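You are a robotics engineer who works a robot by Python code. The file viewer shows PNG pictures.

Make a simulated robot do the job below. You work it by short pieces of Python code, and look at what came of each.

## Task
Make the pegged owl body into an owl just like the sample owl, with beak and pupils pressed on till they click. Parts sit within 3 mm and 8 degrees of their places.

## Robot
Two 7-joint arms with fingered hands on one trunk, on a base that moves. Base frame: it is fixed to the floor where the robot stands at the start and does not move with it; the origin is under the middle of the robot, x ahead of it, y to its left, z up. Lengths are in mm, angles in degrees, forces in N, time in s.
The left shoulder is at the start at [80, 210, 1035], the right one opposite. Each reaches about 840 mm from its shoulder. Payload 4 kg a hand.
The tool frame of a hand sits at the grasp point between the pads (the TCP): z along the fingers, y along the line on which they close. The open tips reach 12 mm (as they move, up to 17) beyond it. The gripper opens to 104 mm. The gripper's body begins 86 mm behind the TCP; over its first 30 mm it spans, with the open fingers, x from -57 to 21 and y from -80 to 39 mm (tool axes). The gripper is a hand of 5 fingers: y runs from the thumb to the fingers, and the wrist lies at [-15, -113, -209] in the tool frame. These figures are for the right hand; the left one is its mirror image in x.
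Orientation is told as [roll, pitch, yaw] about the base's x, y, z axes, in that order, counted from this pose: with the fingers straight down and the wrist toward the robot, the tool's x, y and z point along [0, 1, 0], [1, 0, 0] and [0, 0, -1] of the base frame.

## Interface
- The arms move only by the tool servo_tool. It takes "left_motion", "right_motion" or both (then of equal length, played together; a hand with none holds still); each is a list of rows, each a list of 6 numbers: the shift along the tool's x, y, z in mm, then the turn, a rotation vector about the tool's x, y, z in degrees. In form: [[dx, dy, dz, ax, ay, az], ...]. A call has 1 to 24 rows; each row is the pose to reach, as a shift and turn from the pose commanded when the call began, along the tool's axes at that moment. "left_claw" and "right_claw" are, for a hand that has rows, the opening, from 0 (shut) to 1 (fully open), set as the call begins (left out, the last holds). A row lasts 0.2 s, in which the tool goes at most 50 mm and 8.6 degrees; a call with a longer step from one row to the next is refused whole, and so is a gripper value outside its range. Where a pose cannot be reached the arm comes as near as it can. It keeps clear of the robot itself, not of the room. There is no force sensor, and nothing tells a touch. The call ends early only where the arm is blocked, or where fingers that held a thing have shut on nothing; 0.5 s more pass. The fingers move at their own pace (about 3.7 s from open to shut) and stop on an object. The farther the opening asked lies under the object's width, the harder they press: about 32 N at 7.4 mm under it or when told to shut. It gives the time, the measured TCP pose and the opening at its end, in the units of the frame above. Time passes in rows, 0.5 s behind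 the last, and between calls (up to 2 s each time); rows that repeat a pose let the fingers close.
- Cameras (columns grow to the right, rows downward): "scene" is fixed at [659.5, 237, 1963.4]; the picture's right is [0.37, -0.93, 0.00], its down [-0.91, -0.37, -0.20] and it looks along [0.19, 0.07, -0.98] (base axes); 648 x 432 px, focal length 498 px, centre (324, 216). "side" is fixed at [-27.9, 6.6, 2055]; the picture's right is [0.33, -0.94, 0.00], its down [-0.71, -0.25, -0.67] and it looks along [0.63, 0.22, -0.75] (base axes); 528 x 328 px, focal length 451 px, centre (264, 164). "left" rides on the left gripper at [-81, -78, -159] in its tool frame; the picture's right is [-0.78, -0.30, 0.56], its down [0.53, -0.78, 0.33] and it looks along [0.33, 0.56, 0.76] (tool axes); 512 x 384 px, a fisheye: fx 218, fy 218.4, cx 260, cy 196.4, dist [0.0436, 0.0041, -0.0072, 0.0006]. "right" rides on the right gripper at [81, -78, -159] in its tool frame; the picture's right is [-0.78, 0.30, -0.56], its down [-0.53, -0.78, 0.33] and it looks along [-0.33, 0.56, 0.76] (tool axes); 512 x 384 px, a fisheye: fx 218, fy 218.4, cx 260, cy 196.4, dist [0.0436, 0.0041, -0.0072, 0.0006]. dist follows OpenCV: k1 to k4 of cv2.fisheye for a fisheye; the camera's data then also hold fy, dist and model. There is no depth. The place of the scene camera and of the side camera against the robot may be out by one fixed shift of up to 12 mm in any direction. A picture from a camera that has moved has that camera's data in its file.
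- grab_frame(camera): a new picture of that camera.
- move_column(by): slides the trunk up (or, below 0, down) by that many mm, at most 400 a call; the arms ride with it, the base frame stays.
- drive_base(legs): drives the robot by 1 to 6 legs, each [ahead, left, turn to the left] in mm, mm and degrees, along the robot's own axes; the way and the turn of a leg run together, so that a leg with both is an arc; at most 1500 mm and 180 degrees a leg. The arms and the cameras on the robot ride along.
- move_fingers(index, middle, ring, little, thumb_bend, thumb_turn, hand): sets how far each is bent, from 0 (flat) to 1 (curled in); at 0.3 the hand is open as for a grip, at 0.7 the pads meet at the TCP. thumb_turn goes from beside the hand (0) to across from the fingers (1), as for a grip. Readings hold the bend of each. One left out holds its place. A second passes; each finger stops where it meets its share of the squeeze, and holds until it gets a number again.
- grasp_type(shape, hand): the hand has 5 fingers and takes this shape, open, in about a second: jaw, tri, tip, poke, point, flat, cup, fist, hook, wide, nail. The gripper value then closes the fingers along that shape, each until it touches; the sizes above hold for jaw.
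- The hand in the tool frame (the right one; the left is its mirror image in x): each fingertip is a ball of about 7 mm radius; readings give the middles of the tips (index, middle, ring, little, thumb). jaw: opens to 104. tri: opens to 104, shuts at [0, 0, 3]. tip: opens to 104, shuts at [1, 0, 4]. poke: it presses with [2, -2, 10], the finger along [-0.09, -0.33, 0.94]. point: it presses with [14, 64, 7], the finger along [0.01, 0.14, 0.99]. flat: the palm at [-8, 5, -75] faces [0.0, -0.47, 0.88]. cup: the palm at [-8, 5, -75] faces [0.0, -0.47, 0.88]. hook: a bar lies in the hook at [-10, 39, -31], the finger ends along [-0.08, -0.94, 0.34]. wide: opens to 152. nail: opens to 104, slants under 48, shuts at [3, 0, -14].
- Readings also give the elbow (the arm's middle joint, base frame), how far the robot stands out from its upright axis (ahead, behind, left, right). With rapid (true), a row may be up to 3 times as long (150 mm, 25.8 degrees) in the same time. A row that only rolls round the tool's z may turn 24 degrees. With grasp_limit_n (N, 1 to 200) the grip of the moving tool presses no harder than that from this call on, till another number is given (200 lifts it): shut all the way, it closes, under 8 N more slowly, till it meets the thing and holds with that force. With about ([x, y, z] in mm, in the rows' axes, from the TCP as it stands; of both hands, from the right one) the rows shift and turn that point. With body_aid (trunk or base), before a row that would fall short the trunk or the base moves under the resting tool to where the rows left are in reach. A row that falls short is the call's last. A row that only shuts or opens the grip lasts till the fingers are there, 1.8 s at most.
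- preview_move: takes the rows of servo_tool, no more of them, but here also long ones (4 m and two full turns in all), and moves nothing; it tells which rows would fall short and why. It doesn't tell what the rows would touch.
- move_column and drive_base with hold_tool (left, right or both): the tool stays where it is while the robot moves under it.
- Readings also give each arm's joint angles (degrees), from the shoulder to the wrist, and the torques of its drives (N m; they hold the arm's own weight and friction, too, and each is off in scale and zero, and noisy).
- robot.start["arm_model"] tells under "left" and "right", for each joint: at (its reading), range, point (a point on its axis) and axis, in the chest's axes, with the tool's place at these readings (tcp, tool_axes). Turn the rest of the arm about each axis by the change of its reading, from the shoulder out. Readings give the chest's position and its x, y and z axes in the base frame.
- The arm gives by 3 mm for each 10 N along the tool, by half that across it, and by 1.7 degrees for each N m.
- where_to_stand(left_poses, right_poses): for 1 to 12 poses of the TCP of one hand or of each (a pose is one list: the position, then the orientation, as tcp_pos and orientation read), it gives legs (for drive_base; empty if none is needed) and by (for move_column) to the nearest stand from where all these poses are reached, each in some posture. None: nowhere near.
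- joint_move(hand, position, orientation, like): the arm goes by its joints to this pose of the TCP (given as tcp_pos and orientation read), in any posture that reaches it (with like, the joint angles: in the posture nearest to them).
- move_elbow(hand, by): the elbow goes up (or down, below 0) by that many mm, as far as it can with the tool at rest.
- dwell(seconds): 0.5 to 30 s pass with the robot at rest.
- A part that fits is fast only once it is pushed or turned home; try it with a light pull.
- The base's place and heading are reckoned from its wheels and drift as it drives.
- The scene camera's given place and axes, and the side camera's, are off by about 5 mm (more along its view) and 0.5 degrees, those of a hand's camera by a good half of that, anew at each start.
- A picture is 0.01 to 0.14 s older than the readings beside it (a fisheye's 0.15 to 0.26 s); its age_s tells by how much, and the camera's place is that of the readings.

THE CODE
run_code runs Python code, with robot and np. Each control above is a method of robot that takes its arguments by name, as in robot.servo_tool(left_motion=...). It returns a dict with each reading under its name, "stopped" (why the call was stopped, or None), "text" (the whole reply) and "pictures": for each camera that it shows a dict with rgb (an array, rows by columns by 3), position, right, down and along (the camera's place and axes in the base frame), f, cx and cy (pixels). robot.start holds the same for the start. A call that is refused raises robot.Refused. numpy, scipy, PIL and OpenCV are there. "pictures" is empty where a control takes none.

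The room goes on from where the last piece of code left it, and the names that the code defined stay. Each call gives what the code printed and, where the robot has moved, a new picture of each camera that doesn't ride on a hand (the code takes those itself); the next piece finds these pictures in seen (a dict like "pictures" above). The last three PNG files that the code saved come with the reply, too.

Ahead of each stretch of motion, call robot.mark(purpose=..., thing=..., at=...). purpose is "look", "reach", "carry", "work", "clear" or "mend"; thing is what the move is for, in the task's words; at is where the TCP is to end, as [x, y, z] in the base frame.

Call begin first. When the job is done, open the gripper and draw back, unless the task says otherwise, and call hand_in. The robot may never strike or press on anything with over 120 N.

Request:
begin()

```text
The code runs in /workdir/runs/start0.
time: 0.0
left_tcp_pos: [409.6, 376.6, 1112.9]
left_orientation: [-0.1, 0.1, 0.1]
left_gripper_width: 103.6
left_shape: jaw
left_bend: [0.3, 0.3, 0.3, 0.3, 0.3, 0.97]
left_fingertips: [[-5.9, 58.5, 2.4], [10.9, 59.8, 3.5], [28.5, 60.7, -0.1], [42.6, 57.4, -18.8], [0.3, -59.3, 2.1]]
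left_joint angles: [70.4, 99.8, -29.9, 88.9, 85.4, -115.3, 18.6]
left_joint torques: [-0.56, 11.47, 5.2, -0.95, -0.38, 0.65, -0.19]
left_elbow: [170.2, 493.9, 1067.1]
right_tcp_pos: [516.9, 18.8, 1125.0]
right_orientation: [-0.2, 0.1, 0.0]
right_gripper_width: 103.5
right_shape: jaw
right_bend: [0.3, 0.3, 0.3, 0.3, 0.3, 0.97]
right_fingertips: [[6.2, 58.4, 3.0], [-11.0, 59.1, 4.3], [-28.3, 59.0, -0.7], [-43.1, 57.7, -18.2], [0.1, -59.3, 1.8]]
right_joint angles: [-48.6, 99.1, 23.0, 64.1, -56.0, -115.4, -0.4]
right_joint torques: [-0.15, 13.52, -2.16, 0.13, 0.26, 0.53, -0.22]
right_elbow: [272.1, 18.5, 1064.5]
trunk travel left (down, up): [-410.0, 430.0]
robot x, y, heading: [-0.1, -0.3, -0.1]
stands out: [593.0, 270.0, 561.0, 299.0]
chest position: [2.5, 1.2, 1036.3]
chest axes: [[1.0, 0.0, -0.0024], [0.0, 1.0, -0.0018], [0.0024, 0.0018, 1.0]]
at 0 s; pictures: scene, side
```

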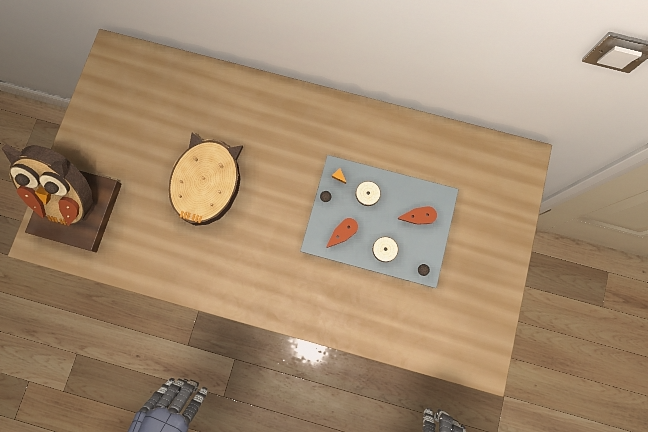

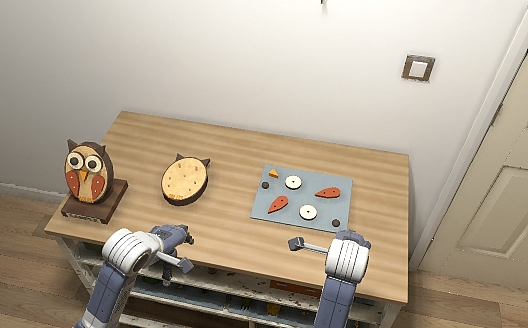

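```python
from PIL import Image
import cv2, json
print(robot.start.keys())
P0 = robot.start['pictures']
for k,v in P0.items():
    print(k, {a:b for a,b in v.items() if a!='rgb'})
print(robot.start['arm_model'])
def crop(pic, box, s, name):
    im = Image.fromarray(np.asarray(pic['rgb']).astype(np.uint8)).crop(box)
    im = im.resize((int(im.width*s), int(im.height*s)), Image.BICUBIC)
    im.save(name)
crop(P0['scene'], (0,110,260,270), 5, 'a.png')
crop(P0['scene'], (290,140,470,300), 6, 'b.png')
crop(P0['side'], (50,120,230,240), 7, 'c.png')
```

```text
dict_keys(['stopped', 'text', 'time', 'left_tcp_pos', 'left_orientation', 'left_gripper_width', 'left_shape', 'left_bend', 'left_fingertips', 'left_joint angles', 'left_joint torques', 'left_elbow', 'right_tcp_pos', 'right_orientation', 'right_gripper_width', 'right_shape', 'right_bend', 'right_fingertips', 'right_joint angles', 'right_joint torques', 'right_elbow', 'trunk travel left (down, up)', 'robot x, y, heading', 'stands out', 'chest position', 'chest axes', 'pictures', 'arm_model'])
scene {'position': array([ 659.5,  237. , 1963.4]), 'right': array([ 0.3726, -0.928 ,  0.    ]), 'down': array([-0.9092, -0.3651, -0.1999]), 'along': array([ 0.1855,  0.0745, -0.9798]), 'f': 497.8, 'cx': 324.0, 'cy': 216.0, 'age_s': 0.056}
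right {'position': array([ 439.2,   98.9, 1283.6]), 'right': array([ 0.2969, -0.7743,  0.5589]), 'down': array([-0.777 , -0.5361, -0.3301]), 'along': array([ 0.5552, -0.3362, -0.7608]), 'f': 218.0, 'cx': 260.0, 'cy': 196.4, 'fy': 218.4, 'dist': array([ 0.0436,  0.0041, -0.0072,  0.0006]), 'model': 'fisheye', 'age_s': 0.22}
left {'position': array([ 330.6,  295.1, 1271.8]), 'right': array([-0.2984, -0.7766, -0.555 ]), 'down': array([-0.7761,  0.5359, -0.3325]), 'along': array([ 0.5556,  0.3315, -0.7626]), 'f': 218.0, 'cx': 260.0, 'cy': 196.4, 'fy': 218.4, 'dist': array([ 0.0436,  0.0041, -0.0072,  0.0006]), 'model': 'fisheye', 'age_s': 0.235}
side {'position': array([ -27.9,    6.6, 2055. ]), 'right': array([ 0.3284, -0.9446,  0.    ]), 'down': array([-0.7052, -0.2451, -0.6653]), 'along': array([ 0.6284,  0.2184, -0.7466]), 'f': 450.6, 'cx': 264.0, 'cy': 164.0, 'age_s': 0.073}
{'left': {'at': [70.35, 99.79, -29.9, 88.87, 85.38, -115.33, 18.56], 'range': [[-107.0, 107.0], [-66.0, 124.0], [-147.0, 147.0], [2.0, 147.0], [-164.0, 164.0], [-115.0, 115.0], [-172.0, 172.0]], 'point': [[77.4, 208.0, 70.7], [77.6, 208.1, 0.7], [107.3, 291.6, 16.2], [168.5, 492.6, 35.3], [202.7, 446.1, 114.6], [289.3, 387.0, 289.6], [331.6, 387.1, 233.8]], 'axis': [[-0.0024, -0.0018, 1.0], [0.9418, -0.3362, 0.0016], [-0.3309, -0.9278, -0.1725], [0.8461, -0.2107, -0.4896], [-0.4243, 0.2897, -0.8579], [-0.2535, -0.9476, -0.1946], [-0.6043, -0.0019, 0.7968]], 'slides': [False, False, False, False, False, False, False], 'tcp': [403.4, 372.5, 80.7], 'tool_axes': [[-0.0001, 1.0, 0.0024], [1.0, 0.0001, 0.0031], [0.0031, 0.0024, -1.0]]}, 'right': {'at': [-48.65, 99.06, 22.98, 64.13, -56.0, -115.39, -0.43], 'range': [[-107.0, 107.0], [-66.0, 124.0], [-147.0, 147.0], [2.0, 147.0], [-164.0, 164.0], [-115.0, 115.0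], [-172.0, 172.0]], 'point': [[77.4, -212.0, 69.9], [77.6, -211.9, -0.1], [136.2, -145.2, 14.3], [269.3, 17.8, 29.8], [303.4, 0.4, 120.1], [397.3, -1.3, 301.2], [439.6, -1.2, 245.5]], 'axis': [[0.0024, 0.0018, -1.0], [0.7507, -0.6607, 0.0006], [0.6521, 0.741, 0.1604], [0.7326, -0.5614, -0.3849], [0.4601, -0.0082, 0.8878], [-0.0061, -1.0, -0.0061], [0.6047, 0.0012, -0.7964]], 'slides': [False, False, False, False, False, False, False], 'tcp': [511.5, 14.1, 92.4], 'tool_axes': [[0.0, 1.0, 0.0015], [1.0, 0.0, 0.0037], [0.0037, 0.0015, -1.0]]}}
at 0 s; pictures: a.png, b.png, c.png
```

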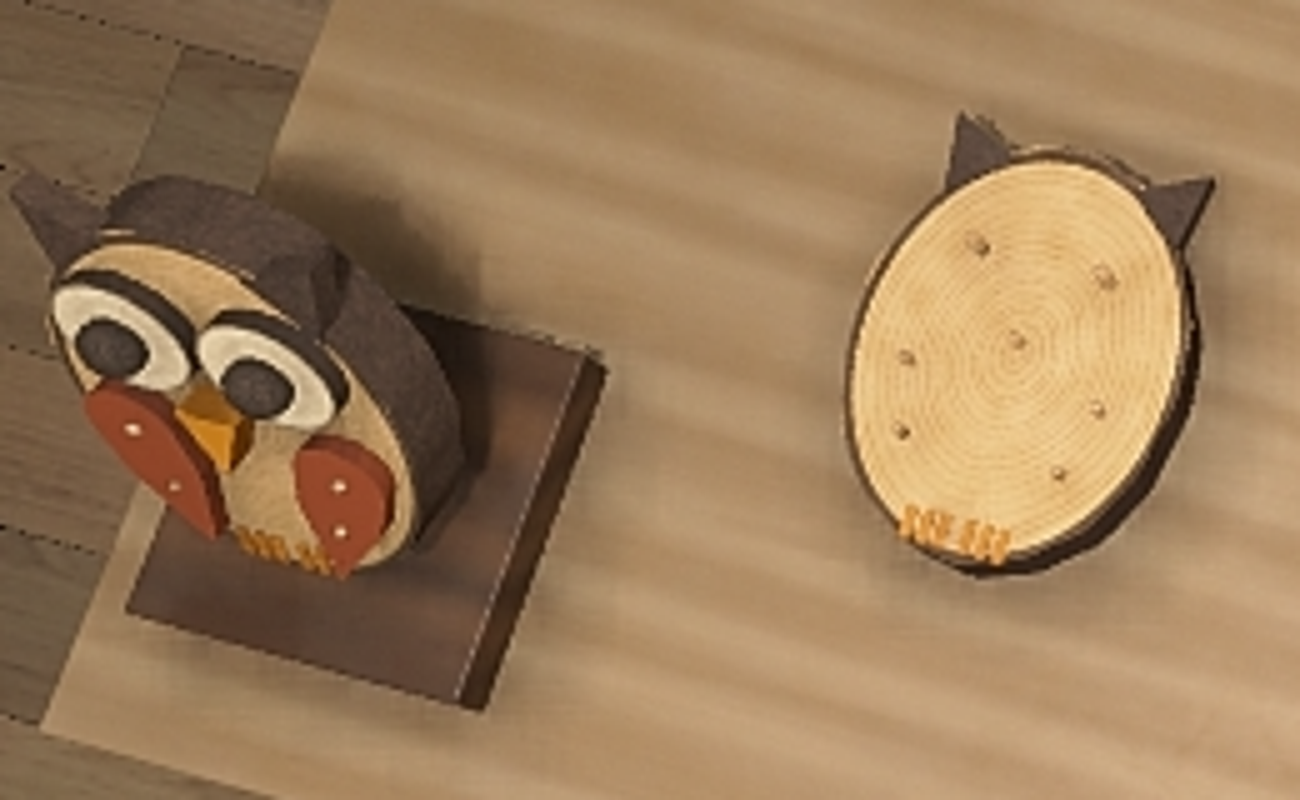

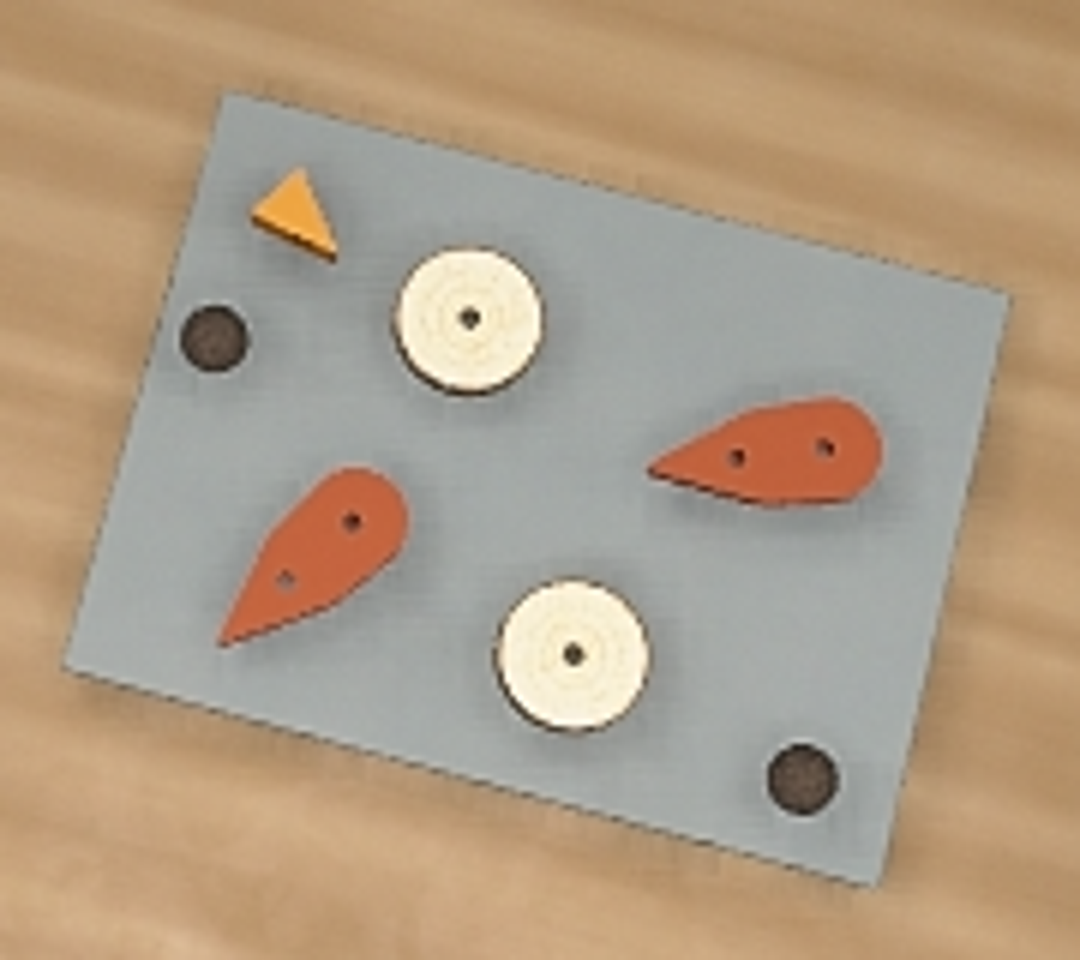

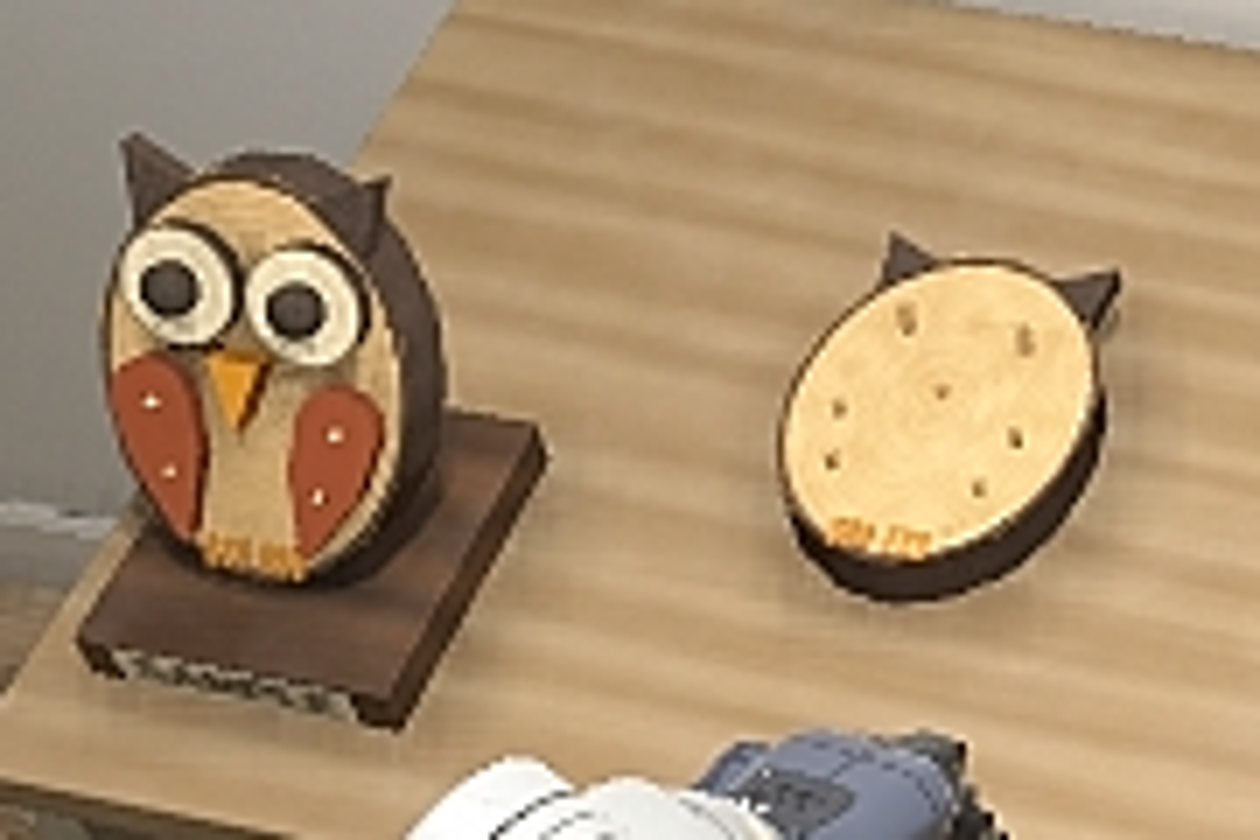

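```python
crop(P0['left'], (0,0,512,384), 2.5, 'a.png')
crop(P0['right'], (0,0,512,384), 2.5, 'b.png')
crop(P0['side'], (240,150,360,245), 9, 'c.png')
def camR(p):
    R = np.array([p['right'],p['down'],p['along']],float).T
    U,S,Vt=np.linalg.svd(R); return U@Vt
def ray(p,u,v):
    if 'dist' in p:
        K=np.array([[p['f'],0,p['cx']],[0,p['fy'],p['cy']],[0,0,1]])
        xd=(u-p['cx'])/p['f']; yd=(v-p['cy'])/p['fy']
        td=np.hypot(xd,yd); k=p['dist']; t=td
        for _ in range(20):
            t=t-(t*(1+k[0]*t**2+k[1]*t**4+k[2]*t**6+k[3]*t**8)-td)/(1+3*k[0]*t**2+5*k[1]*t**4+7*k[2]*t**6+9*k[3]*t**8)
        d=np.array([np.sin(t)*xd/max(td,1e-9),np.sin(t)*yd/max(td,1e-9),np.cos(t)])
    else:
        d=np.array([(u-p['cx'])/p['f'],(v-p['cy'])/p['f'],1.0]); d/=np.linalg.norm(d)
    return np.array(p['position'],float), camR(p)@d
def proj(p,X):
    X=np.atleast_2d(np.array(X,float))
    c=(X-np.array(p['position']))@camR(p)
    if 'dist' in p:
        r=np.hypot(c[:,0],c[:,1]); t=np.arctan2(r,c[:,2]); k=p['dist']
        td=t*(1+k[0]*t**2+k[1]*t**4+k[2]*t**6+k[3]*t**8)
        return np.c_[p['f']*td*c[:,0]/np.maximum(r,1e-9)+p['cx'], p['fy']*td*c[:,1]/np.maximum(r,1e-9)+p['cy']]
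    return np.c_[p['f']*c[:,0]/c[:,2]+p['cx'],p['f']*c[:,1]/c[:,2]+p['cy']]
def onz(p,u,v,z):
    o,d=ray(p,u,v); return o+d*(z-o[2])/d[2]
def tri(obs):
    A=np.zeros((3,3)); b=np.zeros(3); rs=[]
    for p,u,v in obs:
        o,d=ray(p,u,v); M=np.eye(3)-np.outer(d,d); A+=M; b+=M@o; rs.append((o,d))
    X=np.linalg.solve(A,b)
    return X,[round(float(np.linalg.norm(np.cross(X-o,d))),1) for o,d in rs]
np.set_printoptions(precision=1,suppress=True,linewidth=150)
sc=P0['scene']; sd=P0['side']
A=lambda x,y:(x/5-0.5,110+y/5-0.5)
C=lambda x,y:(50+x/7-0.5,120+y/7-0.5)
for n,a,c in [('earL',(962,113),(893,232)),('earR',(1215,178),(1120,270)),('beak',(1018,342),(942,391)),('wl1',(906,357),(839,407)),('wl2',(902,431),(831,459)),('wr1',(1098,410),(1016,437)),('wr2',(1058,473),(979,487)),('eL',(978,243),(906,320)),('eR',(1104,278),(1024,340))]:
    print(n,tri([(sc,*A(*a)),(sd,*C(*c))]))
for n,a,c in [('t1',(100,29),(122,111)),('t2',(551,145),(409,154)),('t3',(504,396),(407,302)),('t4',(8,255),(45,230)),('m1',(327.5,155.5),(266,164)),('m2',(458,189),(351.5,180)),('m3',(436,287),(347,235)),('m4',(300.5,250.5),(250,217))]:
    print(n,tri([(sc,*a),(sd,*c)]))
```

```text
earL (array([946. , 689.7, 835.4]), [3.0, 3.0])
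earR (array([961.7, 565.2, 833.5]), [2.5, 2.5])
beak (array([852.3, 615.8, 838.3]), [3.6, 3.6])
wl1 (array([826.3, 661. , 837.6]), [4.1, 4.1])
wl2 (array([792.9, 647.2, 840.4]), [3.5, 3.5])
wr1 (array([836.2, 567.1, 839.5]), [3.6, 3.6])
wr2 (array([802.1, 571.8, 838.2]), [4.1, 4.1])
eL (array([889.1, 653.6, 839.2]), [3.2, 3.2])
eR (array([895.5, 590.3, 840.4]), [3.8, 3.8])
t1 (array([1126.7, 1047.7,  787.4]), [6.0, 6.0])
t2 (array([1253.2, -127.9,  802.2]), [2.9, 2.9])
t3 (array([ 650.7, -197.5,  805.1]), [1.7, 1.7])
t4 (array([517.9, 973.1, 795.6]), [7.5, 7.5])
m1 (array([1021.5,  368.3,  809.6]), [4.5, 4.5])
m2 (array([1063.6,   49.6,  794.9]), [0.1, 0.1])
m3 (array([821.9,  18.5, 800.2]), [3.6, 3.6])
m4 (array([782.9, 342.1, 804. ]), [3.6, 3.6])
at 0 s; pictures: a.png, b.png, c.png
```

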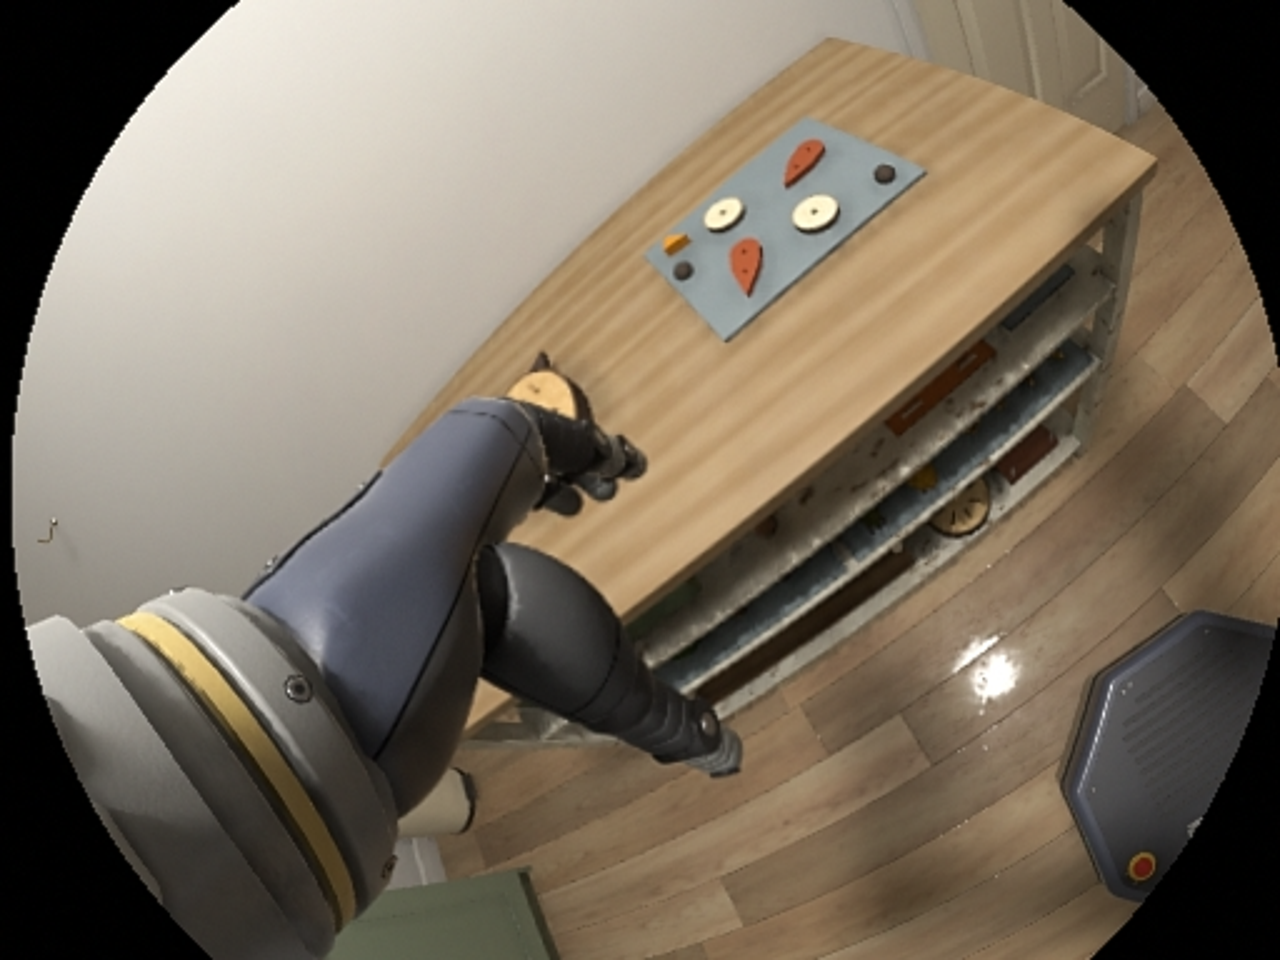

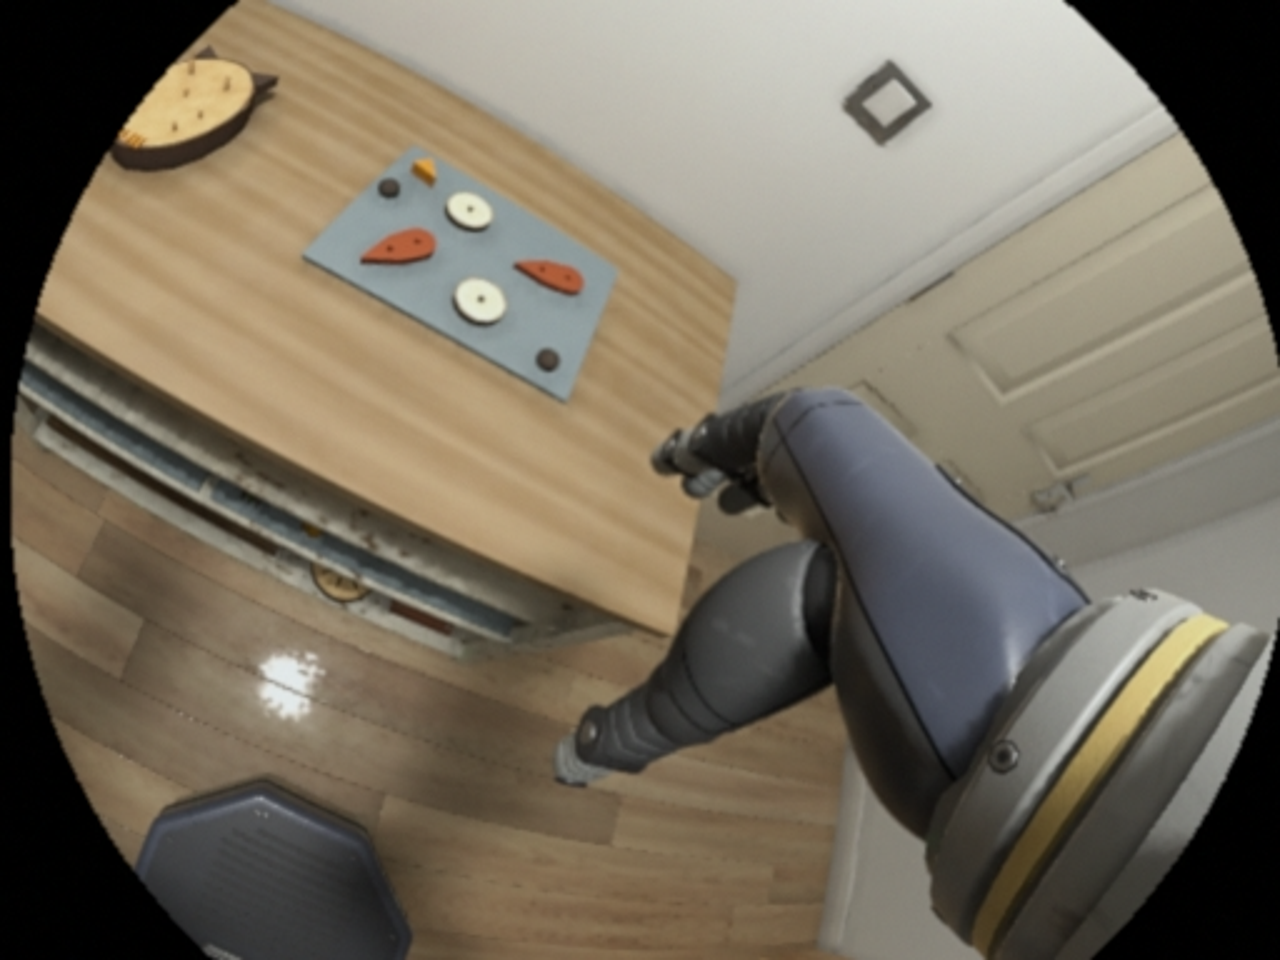

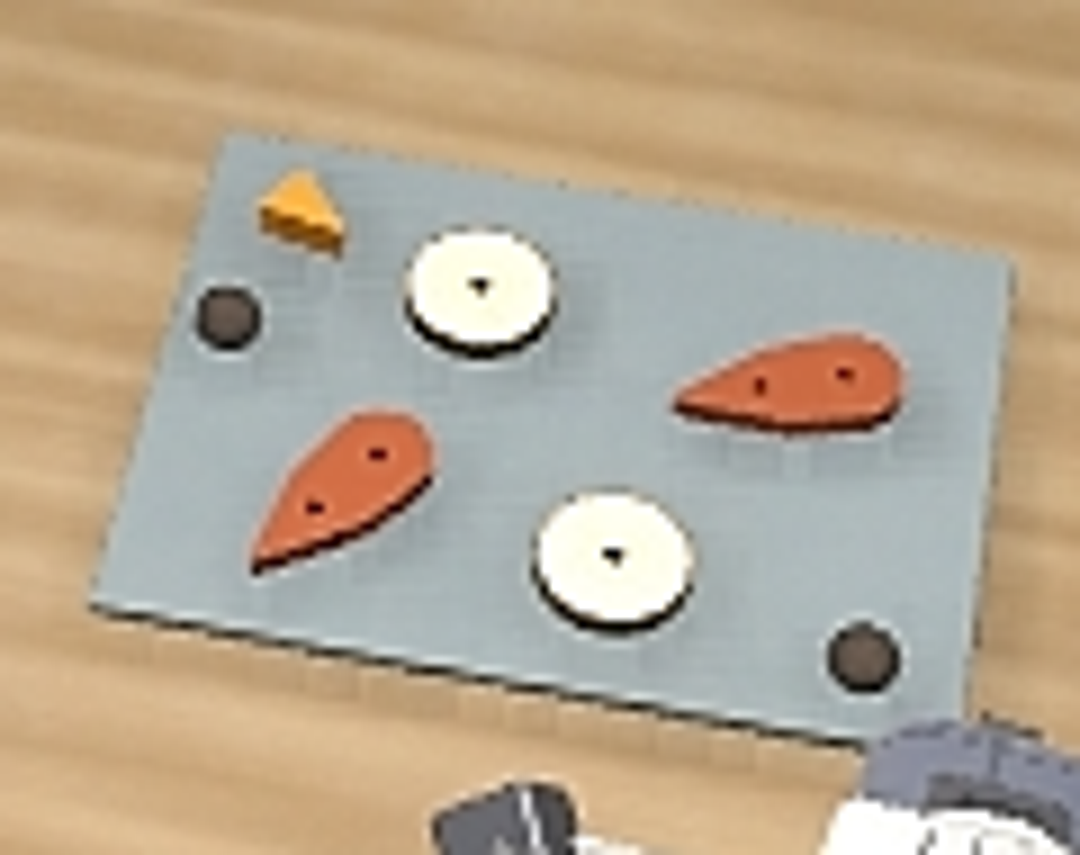

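```python
def grab(cam,n=4):
    ps=[robot.grab_frame(camera=cam) for _ in range(n)]
    p=dict(ps[-1]['pictures'][cam])
    st=np.array([q['pictures'][cam]['rgb'] for q in ps],float)
    p['rgb']=st.mean(0); p['sd']=st.std(0).mean(); p['rd']={k:v for k,v in ps[-1].items() if k not in('pictures',)}
    return p
sc0=grab('scene',6); sd0=grab('side',6); rr0=grab('right',6); ll0=grab('left',6)
print(sc0['sd'],sd0['sd'],rr0['sd'],ll0['sd']); print(rr0['rd'])
def rect(p,x0,x1,y0,y1,z,s,name=None,grid=0):
    xs=np.arange(x1,x0,-1/s); ys=np.arange(y1,y0,-1/s)
    Y,X=np.meshgrid(ys,xs)
    uv=proj(p,np.c_[X.ravel(),Y.ravel(),np.full(X.size,z)]).reshape(*X.shape,2).astype(np.float32)
    im=cv2.remap(np.asarray(p['rgb'],np.float32),uv[...,0],uv[...,1],cv2.INTER_CUBIC)
    im=np.ascontiguousarray(np.clip(im,0,255).astype(np.uint8))
    if grid:
        for x in range(int(np.ceil(x0/grid)*grid),int(x1),grid):
            r=int(round((x1-x)*s)); cv2.line(im,(0,r),(12,r),(0,0,255),1); cv2.putText(im,str(x),(14,r+4),0,0.4,(0,0,255),1)
            for y in range(int(np.ceil(y0/grid)*grid),int(y1),grid):
                c=int(round((y1-y)*s)); cv2.circle(im,(c,r),1,(0,0,255),-1)
        for y in range(int(np.ceil(y0/grid)*grid),int(y1),grid):
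            c=int(round((y1-y)*s)); cv2.putText(im,str(y),(c-12,12),0,0.4,(0,0,255),1)
    if name: Image.fromarray(im).save(name)
    return im
rect(sc0,770,1070,10,380,810,3.5,'a.png',20)
rect(sc0,740,980,520,720,838,5,'b.png',20)
# base outline
Rr=lambda x,y:(x/2.5-0.5,y/2.5-0.5)
for z in (200,250,300):
    print(z,[onz(rr0,*Rr(*q),z)[:2] for q in [(135,865),(160,810),(265,778),(370,825),(412,935)]],[onz(ll0,*Rr(*q),z)[:2] for q in [(1105,890),(1058,785),(1095,670),(1195,610)]])
```

```text
0.6634906590440205 0.6755692665441129 6.412362802040999 4.638215099687617
{'stopped': None, 'text': 'taken', 'taken': ''}
200 [array([ -9.3, 257.7]), array([109.7, 252.9]), array([259.7, 108.5]), array([266. , -96.6]), array([  90.4, -247.5])] [array([-95.5, 249.6]), array([123.4, 253.6]), array([267. , 105.7]), array([ 250.1, -110. ])]
250 [array([ 11.4, 250.4]), array([124.9, 245.8]), array([267.9, 108. ]), array([274. , -87.6]), array([ 106.5, -231.5])] [array([-75.6, 251.7]), array([133.1, 255.5]), array([270. , 114.5]), array([253.9, -91.1])]
300 [array([ 32., 243.]), array([140.1, 238.7]), array([276.2, 107.6]), array([282. , -78.6]), array([ 122.6, -215.6])] [array([-55.7, 253.8]), array([142.8, 257.4]), array([273. , 123.4]), array([257.6, -72.2])]
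at 0 s; pictures: a.png, b.png
```

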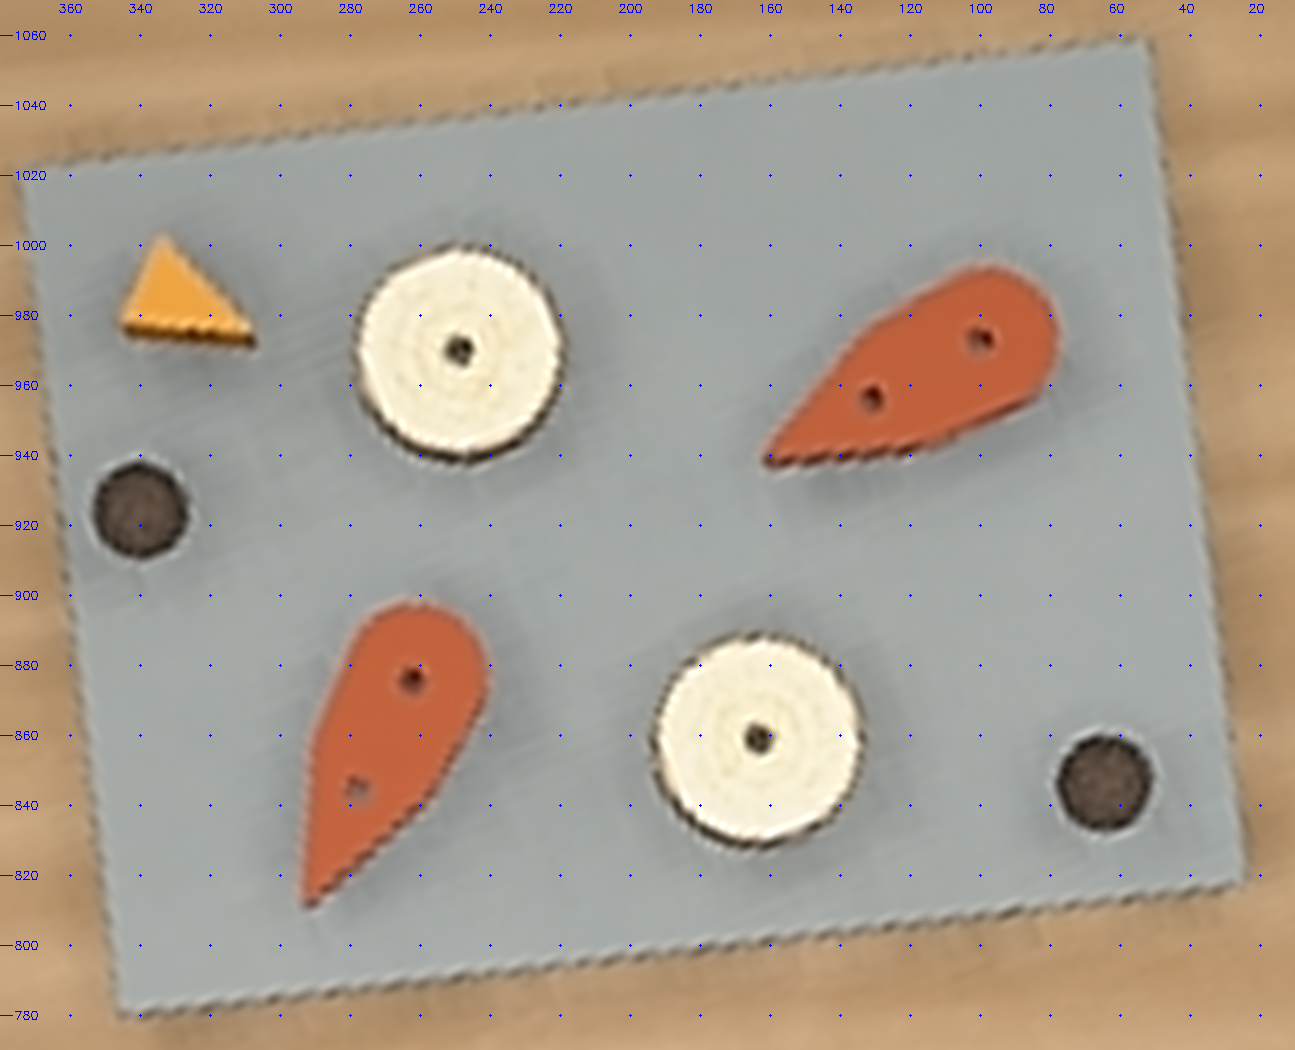

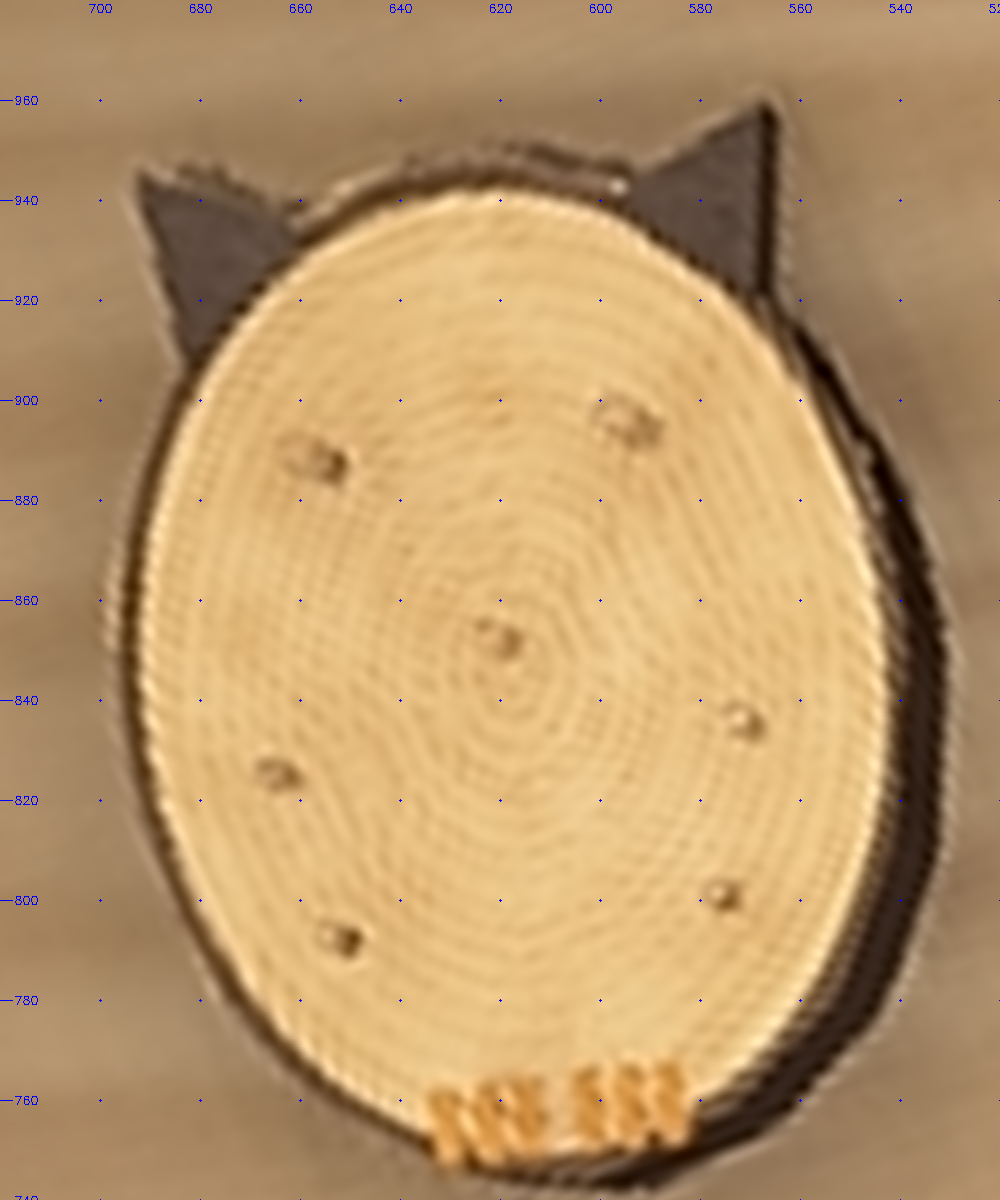

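```python
from scipy.spatial.transform import Rotation as Rot
from scipy.optimize import least_squares
R0=np.array([[0,1,0],[1,0,0],[0,0,-1]],float).T
def ori2R(o): return Rot.from_euler('xyz',o,degrees=True).as_matrix()@R0
def R2ori(R): return Rot.from_matrix(R@R0.T).as_euler('xyz',degrees=True)
AM=robot.start['arm_model']['right']
def fk(q,M=AM):
    R=np.eye(3); t=np.zeros(3); pts=[]
    for i in range(7):
        a=np.array(M['axis'][i]); a=a/np.linalg.norm(a); p=np.array(M['point'][i])
        pts.append(R@p+t)
        Ri=cv2.Rodrigues(a*np.radians(q[i]-M['at'][i]))[0]
        t=R@(p-Ri@p)+t; R=R@Ri
    return R@np.array(M['tcp'])+t, R@np.array(M['tool_axes']).T, pts
rng_=np.array(AM['range'])
def ik(p,R,q0=None):
    mid=rng_.mean(1); half=(rng_[:,1]-rng_[:,0])/2
    def f(q):
        pp,RR,_=fk(q)
        return np.r_[pp-p, 200*cv2.Rodrigues(RR@R.T)[0].ravel(), 3*((q-mid)/half)**3]
    s=least_squares(f,np.clip(AM['at'] if q0 is None else q0,rng_[:,0]+1,rng_[:,1]-1),bounds=(rng_[:,0],rng_[:,1]),max_nfev=40)
    return s.x,np.linalg.norm(s.fun[:6])
poses={'W1':(866,267,808,63),'W2':(968,110,808,29),'WL':(815,660,842,110),'WR':(825,571,842,82),'D1':(970,248,808,40),'D2':(859,163,808,30),'EL':(887,654,842,40),'ER':(894,591,842,30),'P1':(925,340,808,40),'P2':(847,64,808,20),'B':(985,329,808,63),'BP':(852,619,842,6.5),'B2':(985,329,808,153),'BP2':(852,619,842,96.5)}
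def tab(u,v): return np.array([651,-197])+u*np.array([.994,.113])+v*np.array([-.113,.994])
def chk(bx,by,h,dz):
    Rb=Rot.from_euler('z',h,degrees=True).as_matrix()
    for n,(x,y,z,yaw) in poses.items():
        p=Rb.T@(np.array([x,y,z])-[bx,by,1036+dz]); R=Rb.T@ori2R([0,0,yaw])
        q,e=ik(p,R,[0,70,30,70,-30,-60,0]); print(' ',n,q,round(e,1),'elbow',Rb@fk(q)[2][3]+[bx,by,1036+dz])
for u,v,h,dz in [(-370,600,45,150),(-370,520,45,150)]:
    b=tab(u,v); print(u,v,b,h,dz); chk(*b,h,dz)
print(robot.where_to_stand(right_poses=[[x,y,z,0,0,yaw] for (x,y,z,yaw) in list(poses.values())[:12]])['text'])
```

```text
-370 600 [215.4 357.6] 45 150
  W1 [  34.4   36.    40.2   74.5   14.8 -101.1  -84. ] 0.1 elbow [579.  306.2 934.4]
  W2 [ 50.9  56.3  54.3  47.1  -6.9 -77.8 -75.8] 0.0 elbow [ 663.5  254.3 1009.6]
  WL [ 13.6  56.7  -5.9  38.4  40.5 -85.1 -74.9] 0.0 elbow [ 625.8  386.4 1004.9]
  WR [-10.8  49.7  56.9  70.2  -4.4 -91.7 -75.5] 0.0 elbow [531.  456.2 984.3]
  D1 [ 36.4  49.   45.   55.8   1.8 -80.  -69.1] 0.0 elbow [632.9 309.8 978.8]
  D2 [ 38.9  31.8  47.3  83.1  11.3 -91.7 -67.7] 0.0 elbow [564.5 293.7 924. ]
  EL [-12.8  53.5  44.5  54.9 -22.9 -62.2 -19.8] 0.0 elbow [532.4 467.3 996.5]
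  ER [-15.5  50.   51.8  66.  -27.  -64.4 -17.9] 0.0 elbow [515.8 464.  984.2]
  P1 [ 15.1  41.9  53.8  72.6  -0.9 -80.6 -61.5] 0.0 elbow [578.  372.8 955. ]
  P2 [ 56.9  34.4  40.5  77.   12.7 -90.5 -68.1] 0.0 elbow [576.5 243.8 929.8]
  B [ 37.8  56.6  36.9  37.8   6.2 -81.2 -80.7] 0.0 elbow [ 658.5  305.4 1007.7]
  BP [-29.6  51.7  57.4  66.9 -53.2 -63.1  18.4] 0.0 elbow [464.7 488.3 992.3]
  B2 [  43.5   75.7  -46.6    2.    64.1  -95.9 -150.7] 61.3 elbow [ 707.8  256.  1098.7]
  BP2 [ 14.5  52.8   6.2  45.3  29.5 -85.  -69.5] 0.1 elbow [614.7 380.4 989.3]
-370 520 [224.5 278.1] 45 150
  W1 [ 16.7  34.7  49.   80.1  10.8 -97.1 -77.8] 0.0 elbow [563.  273.  932.1]
  W2 [ 39.4  47.1  47.3  60.5   0.3 -78.9 -65.1] 0.0 elbow [637.3 218.8 971.9]
  WL [  4.8  70.8  -2.6  12.   38.7 -71.8 -77.4] 0.3 elbow [ 640.9  361.5 1068.8]
  WR [ -8.4  48.8  38.   60.2   4.  -82.5 -60.6] 0.0 elbow [547.8 364.  977.1]
  D1 [ 23.   46.8  49.1  62.   -1.4 -77.3 -62.2] 0.0 elbow [617.8 276.2 971.1]
  D2 [ 24.7  24.2  46.4  91.7  12.9 -87.3 -55. ] 0.1 elbow [527.6 235.6 906.7]
  EL [ -8.5  59.7  26.6  35.7 -21.7 -55.5  -2. ] 0.0 elbow [ 570.6  390.1 1019.9]
  ER [-13.   53.2  37.3  51.9 -28.9 -60.7  -0.8] 0.0 elbow [541.1 385.7 994. ]
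  P1 [  4.2  41.   53.2  73.4  -3.8 -75.5 -51.7] 0.0 elbow [561.1 318.6 952.2]
  P2 [ 41.4  25.2  43.2  89.6  14.2 -88.6 -57.7] 0.1 elbow [542.9 204.8 908.4]
  B [ 27.7  54.6  37.3  42.    5.4 -78.  -73.4] 0.0 elbow [650.1 265.3 999.3]
  BP [-25.2  57.   45.6  48.3 -57.6 -63.3  35.5] 0.0 elbow [ 498.3  418.1 1011.6]
  B2 [  36.6   75.5  -42.7    2.    63.7  -93.7 -144.3] 60.7 elbow [ 714.9  211.8 1096.8]
  BP2 [  7.   62.1   8.7  28.5  25.9 -74.4 -67.3] 0.0 elbow [ 629.1  343.4 1028.7]
legs: [[300.0, 300.0, 0.0], [0.0, 0.0, 60.0]]
by: 0.0
at 0 s; pictures: scene, side
```

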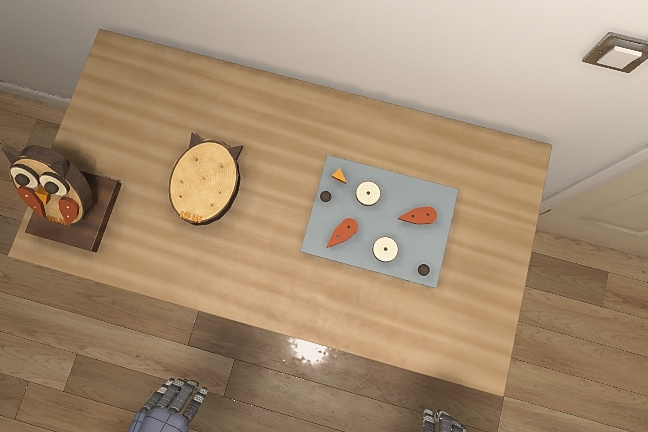

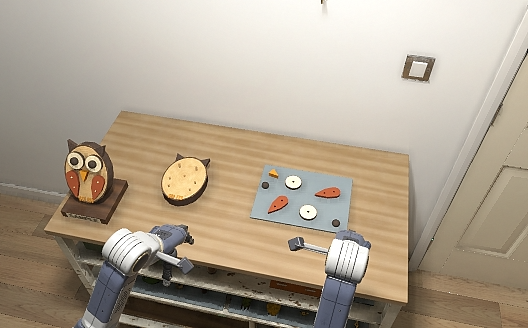

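```python
crop(dict(rgb=np.clip(ll0['rgb']*1.5,0,255)), (0,200,300,384), 4, 'a.png')
for z in (0,400,800,1000):
    print(z,[onz(ll0,*Rr(*q),z)[:2] for q in [(528,868),(555,955),(375,895),(470,800)]])
crop(sd0, (55,130,135,230), 12, 'b.png')
crop(sc0, (0,135,100,235), 12, 'c.png')
```

```text
0 [array([ 335.4, 1697.6]), array([  45.1, 1686.8]), array([ 332.4, 2731.7]), array([ 610.6, 1910.2])]
400 [array([ 333.9, 1256.5]), array([ 134.9, 1249.1]), array([ 331.9, 1965.3]), array([ 522.5, 1402.2])]
800 [array([332.4, 815.4]), array([224.7, 811.4]), array([ 331.3, 1199. ]), array([434.5, 894.3])]
1000 [array([331.6, 594.8]), array([269.6, 592.5]), array([331. , 815.8]), array([390.4, 640.3])]
at 0 s; pictures: a.png, b.png, c.png
```

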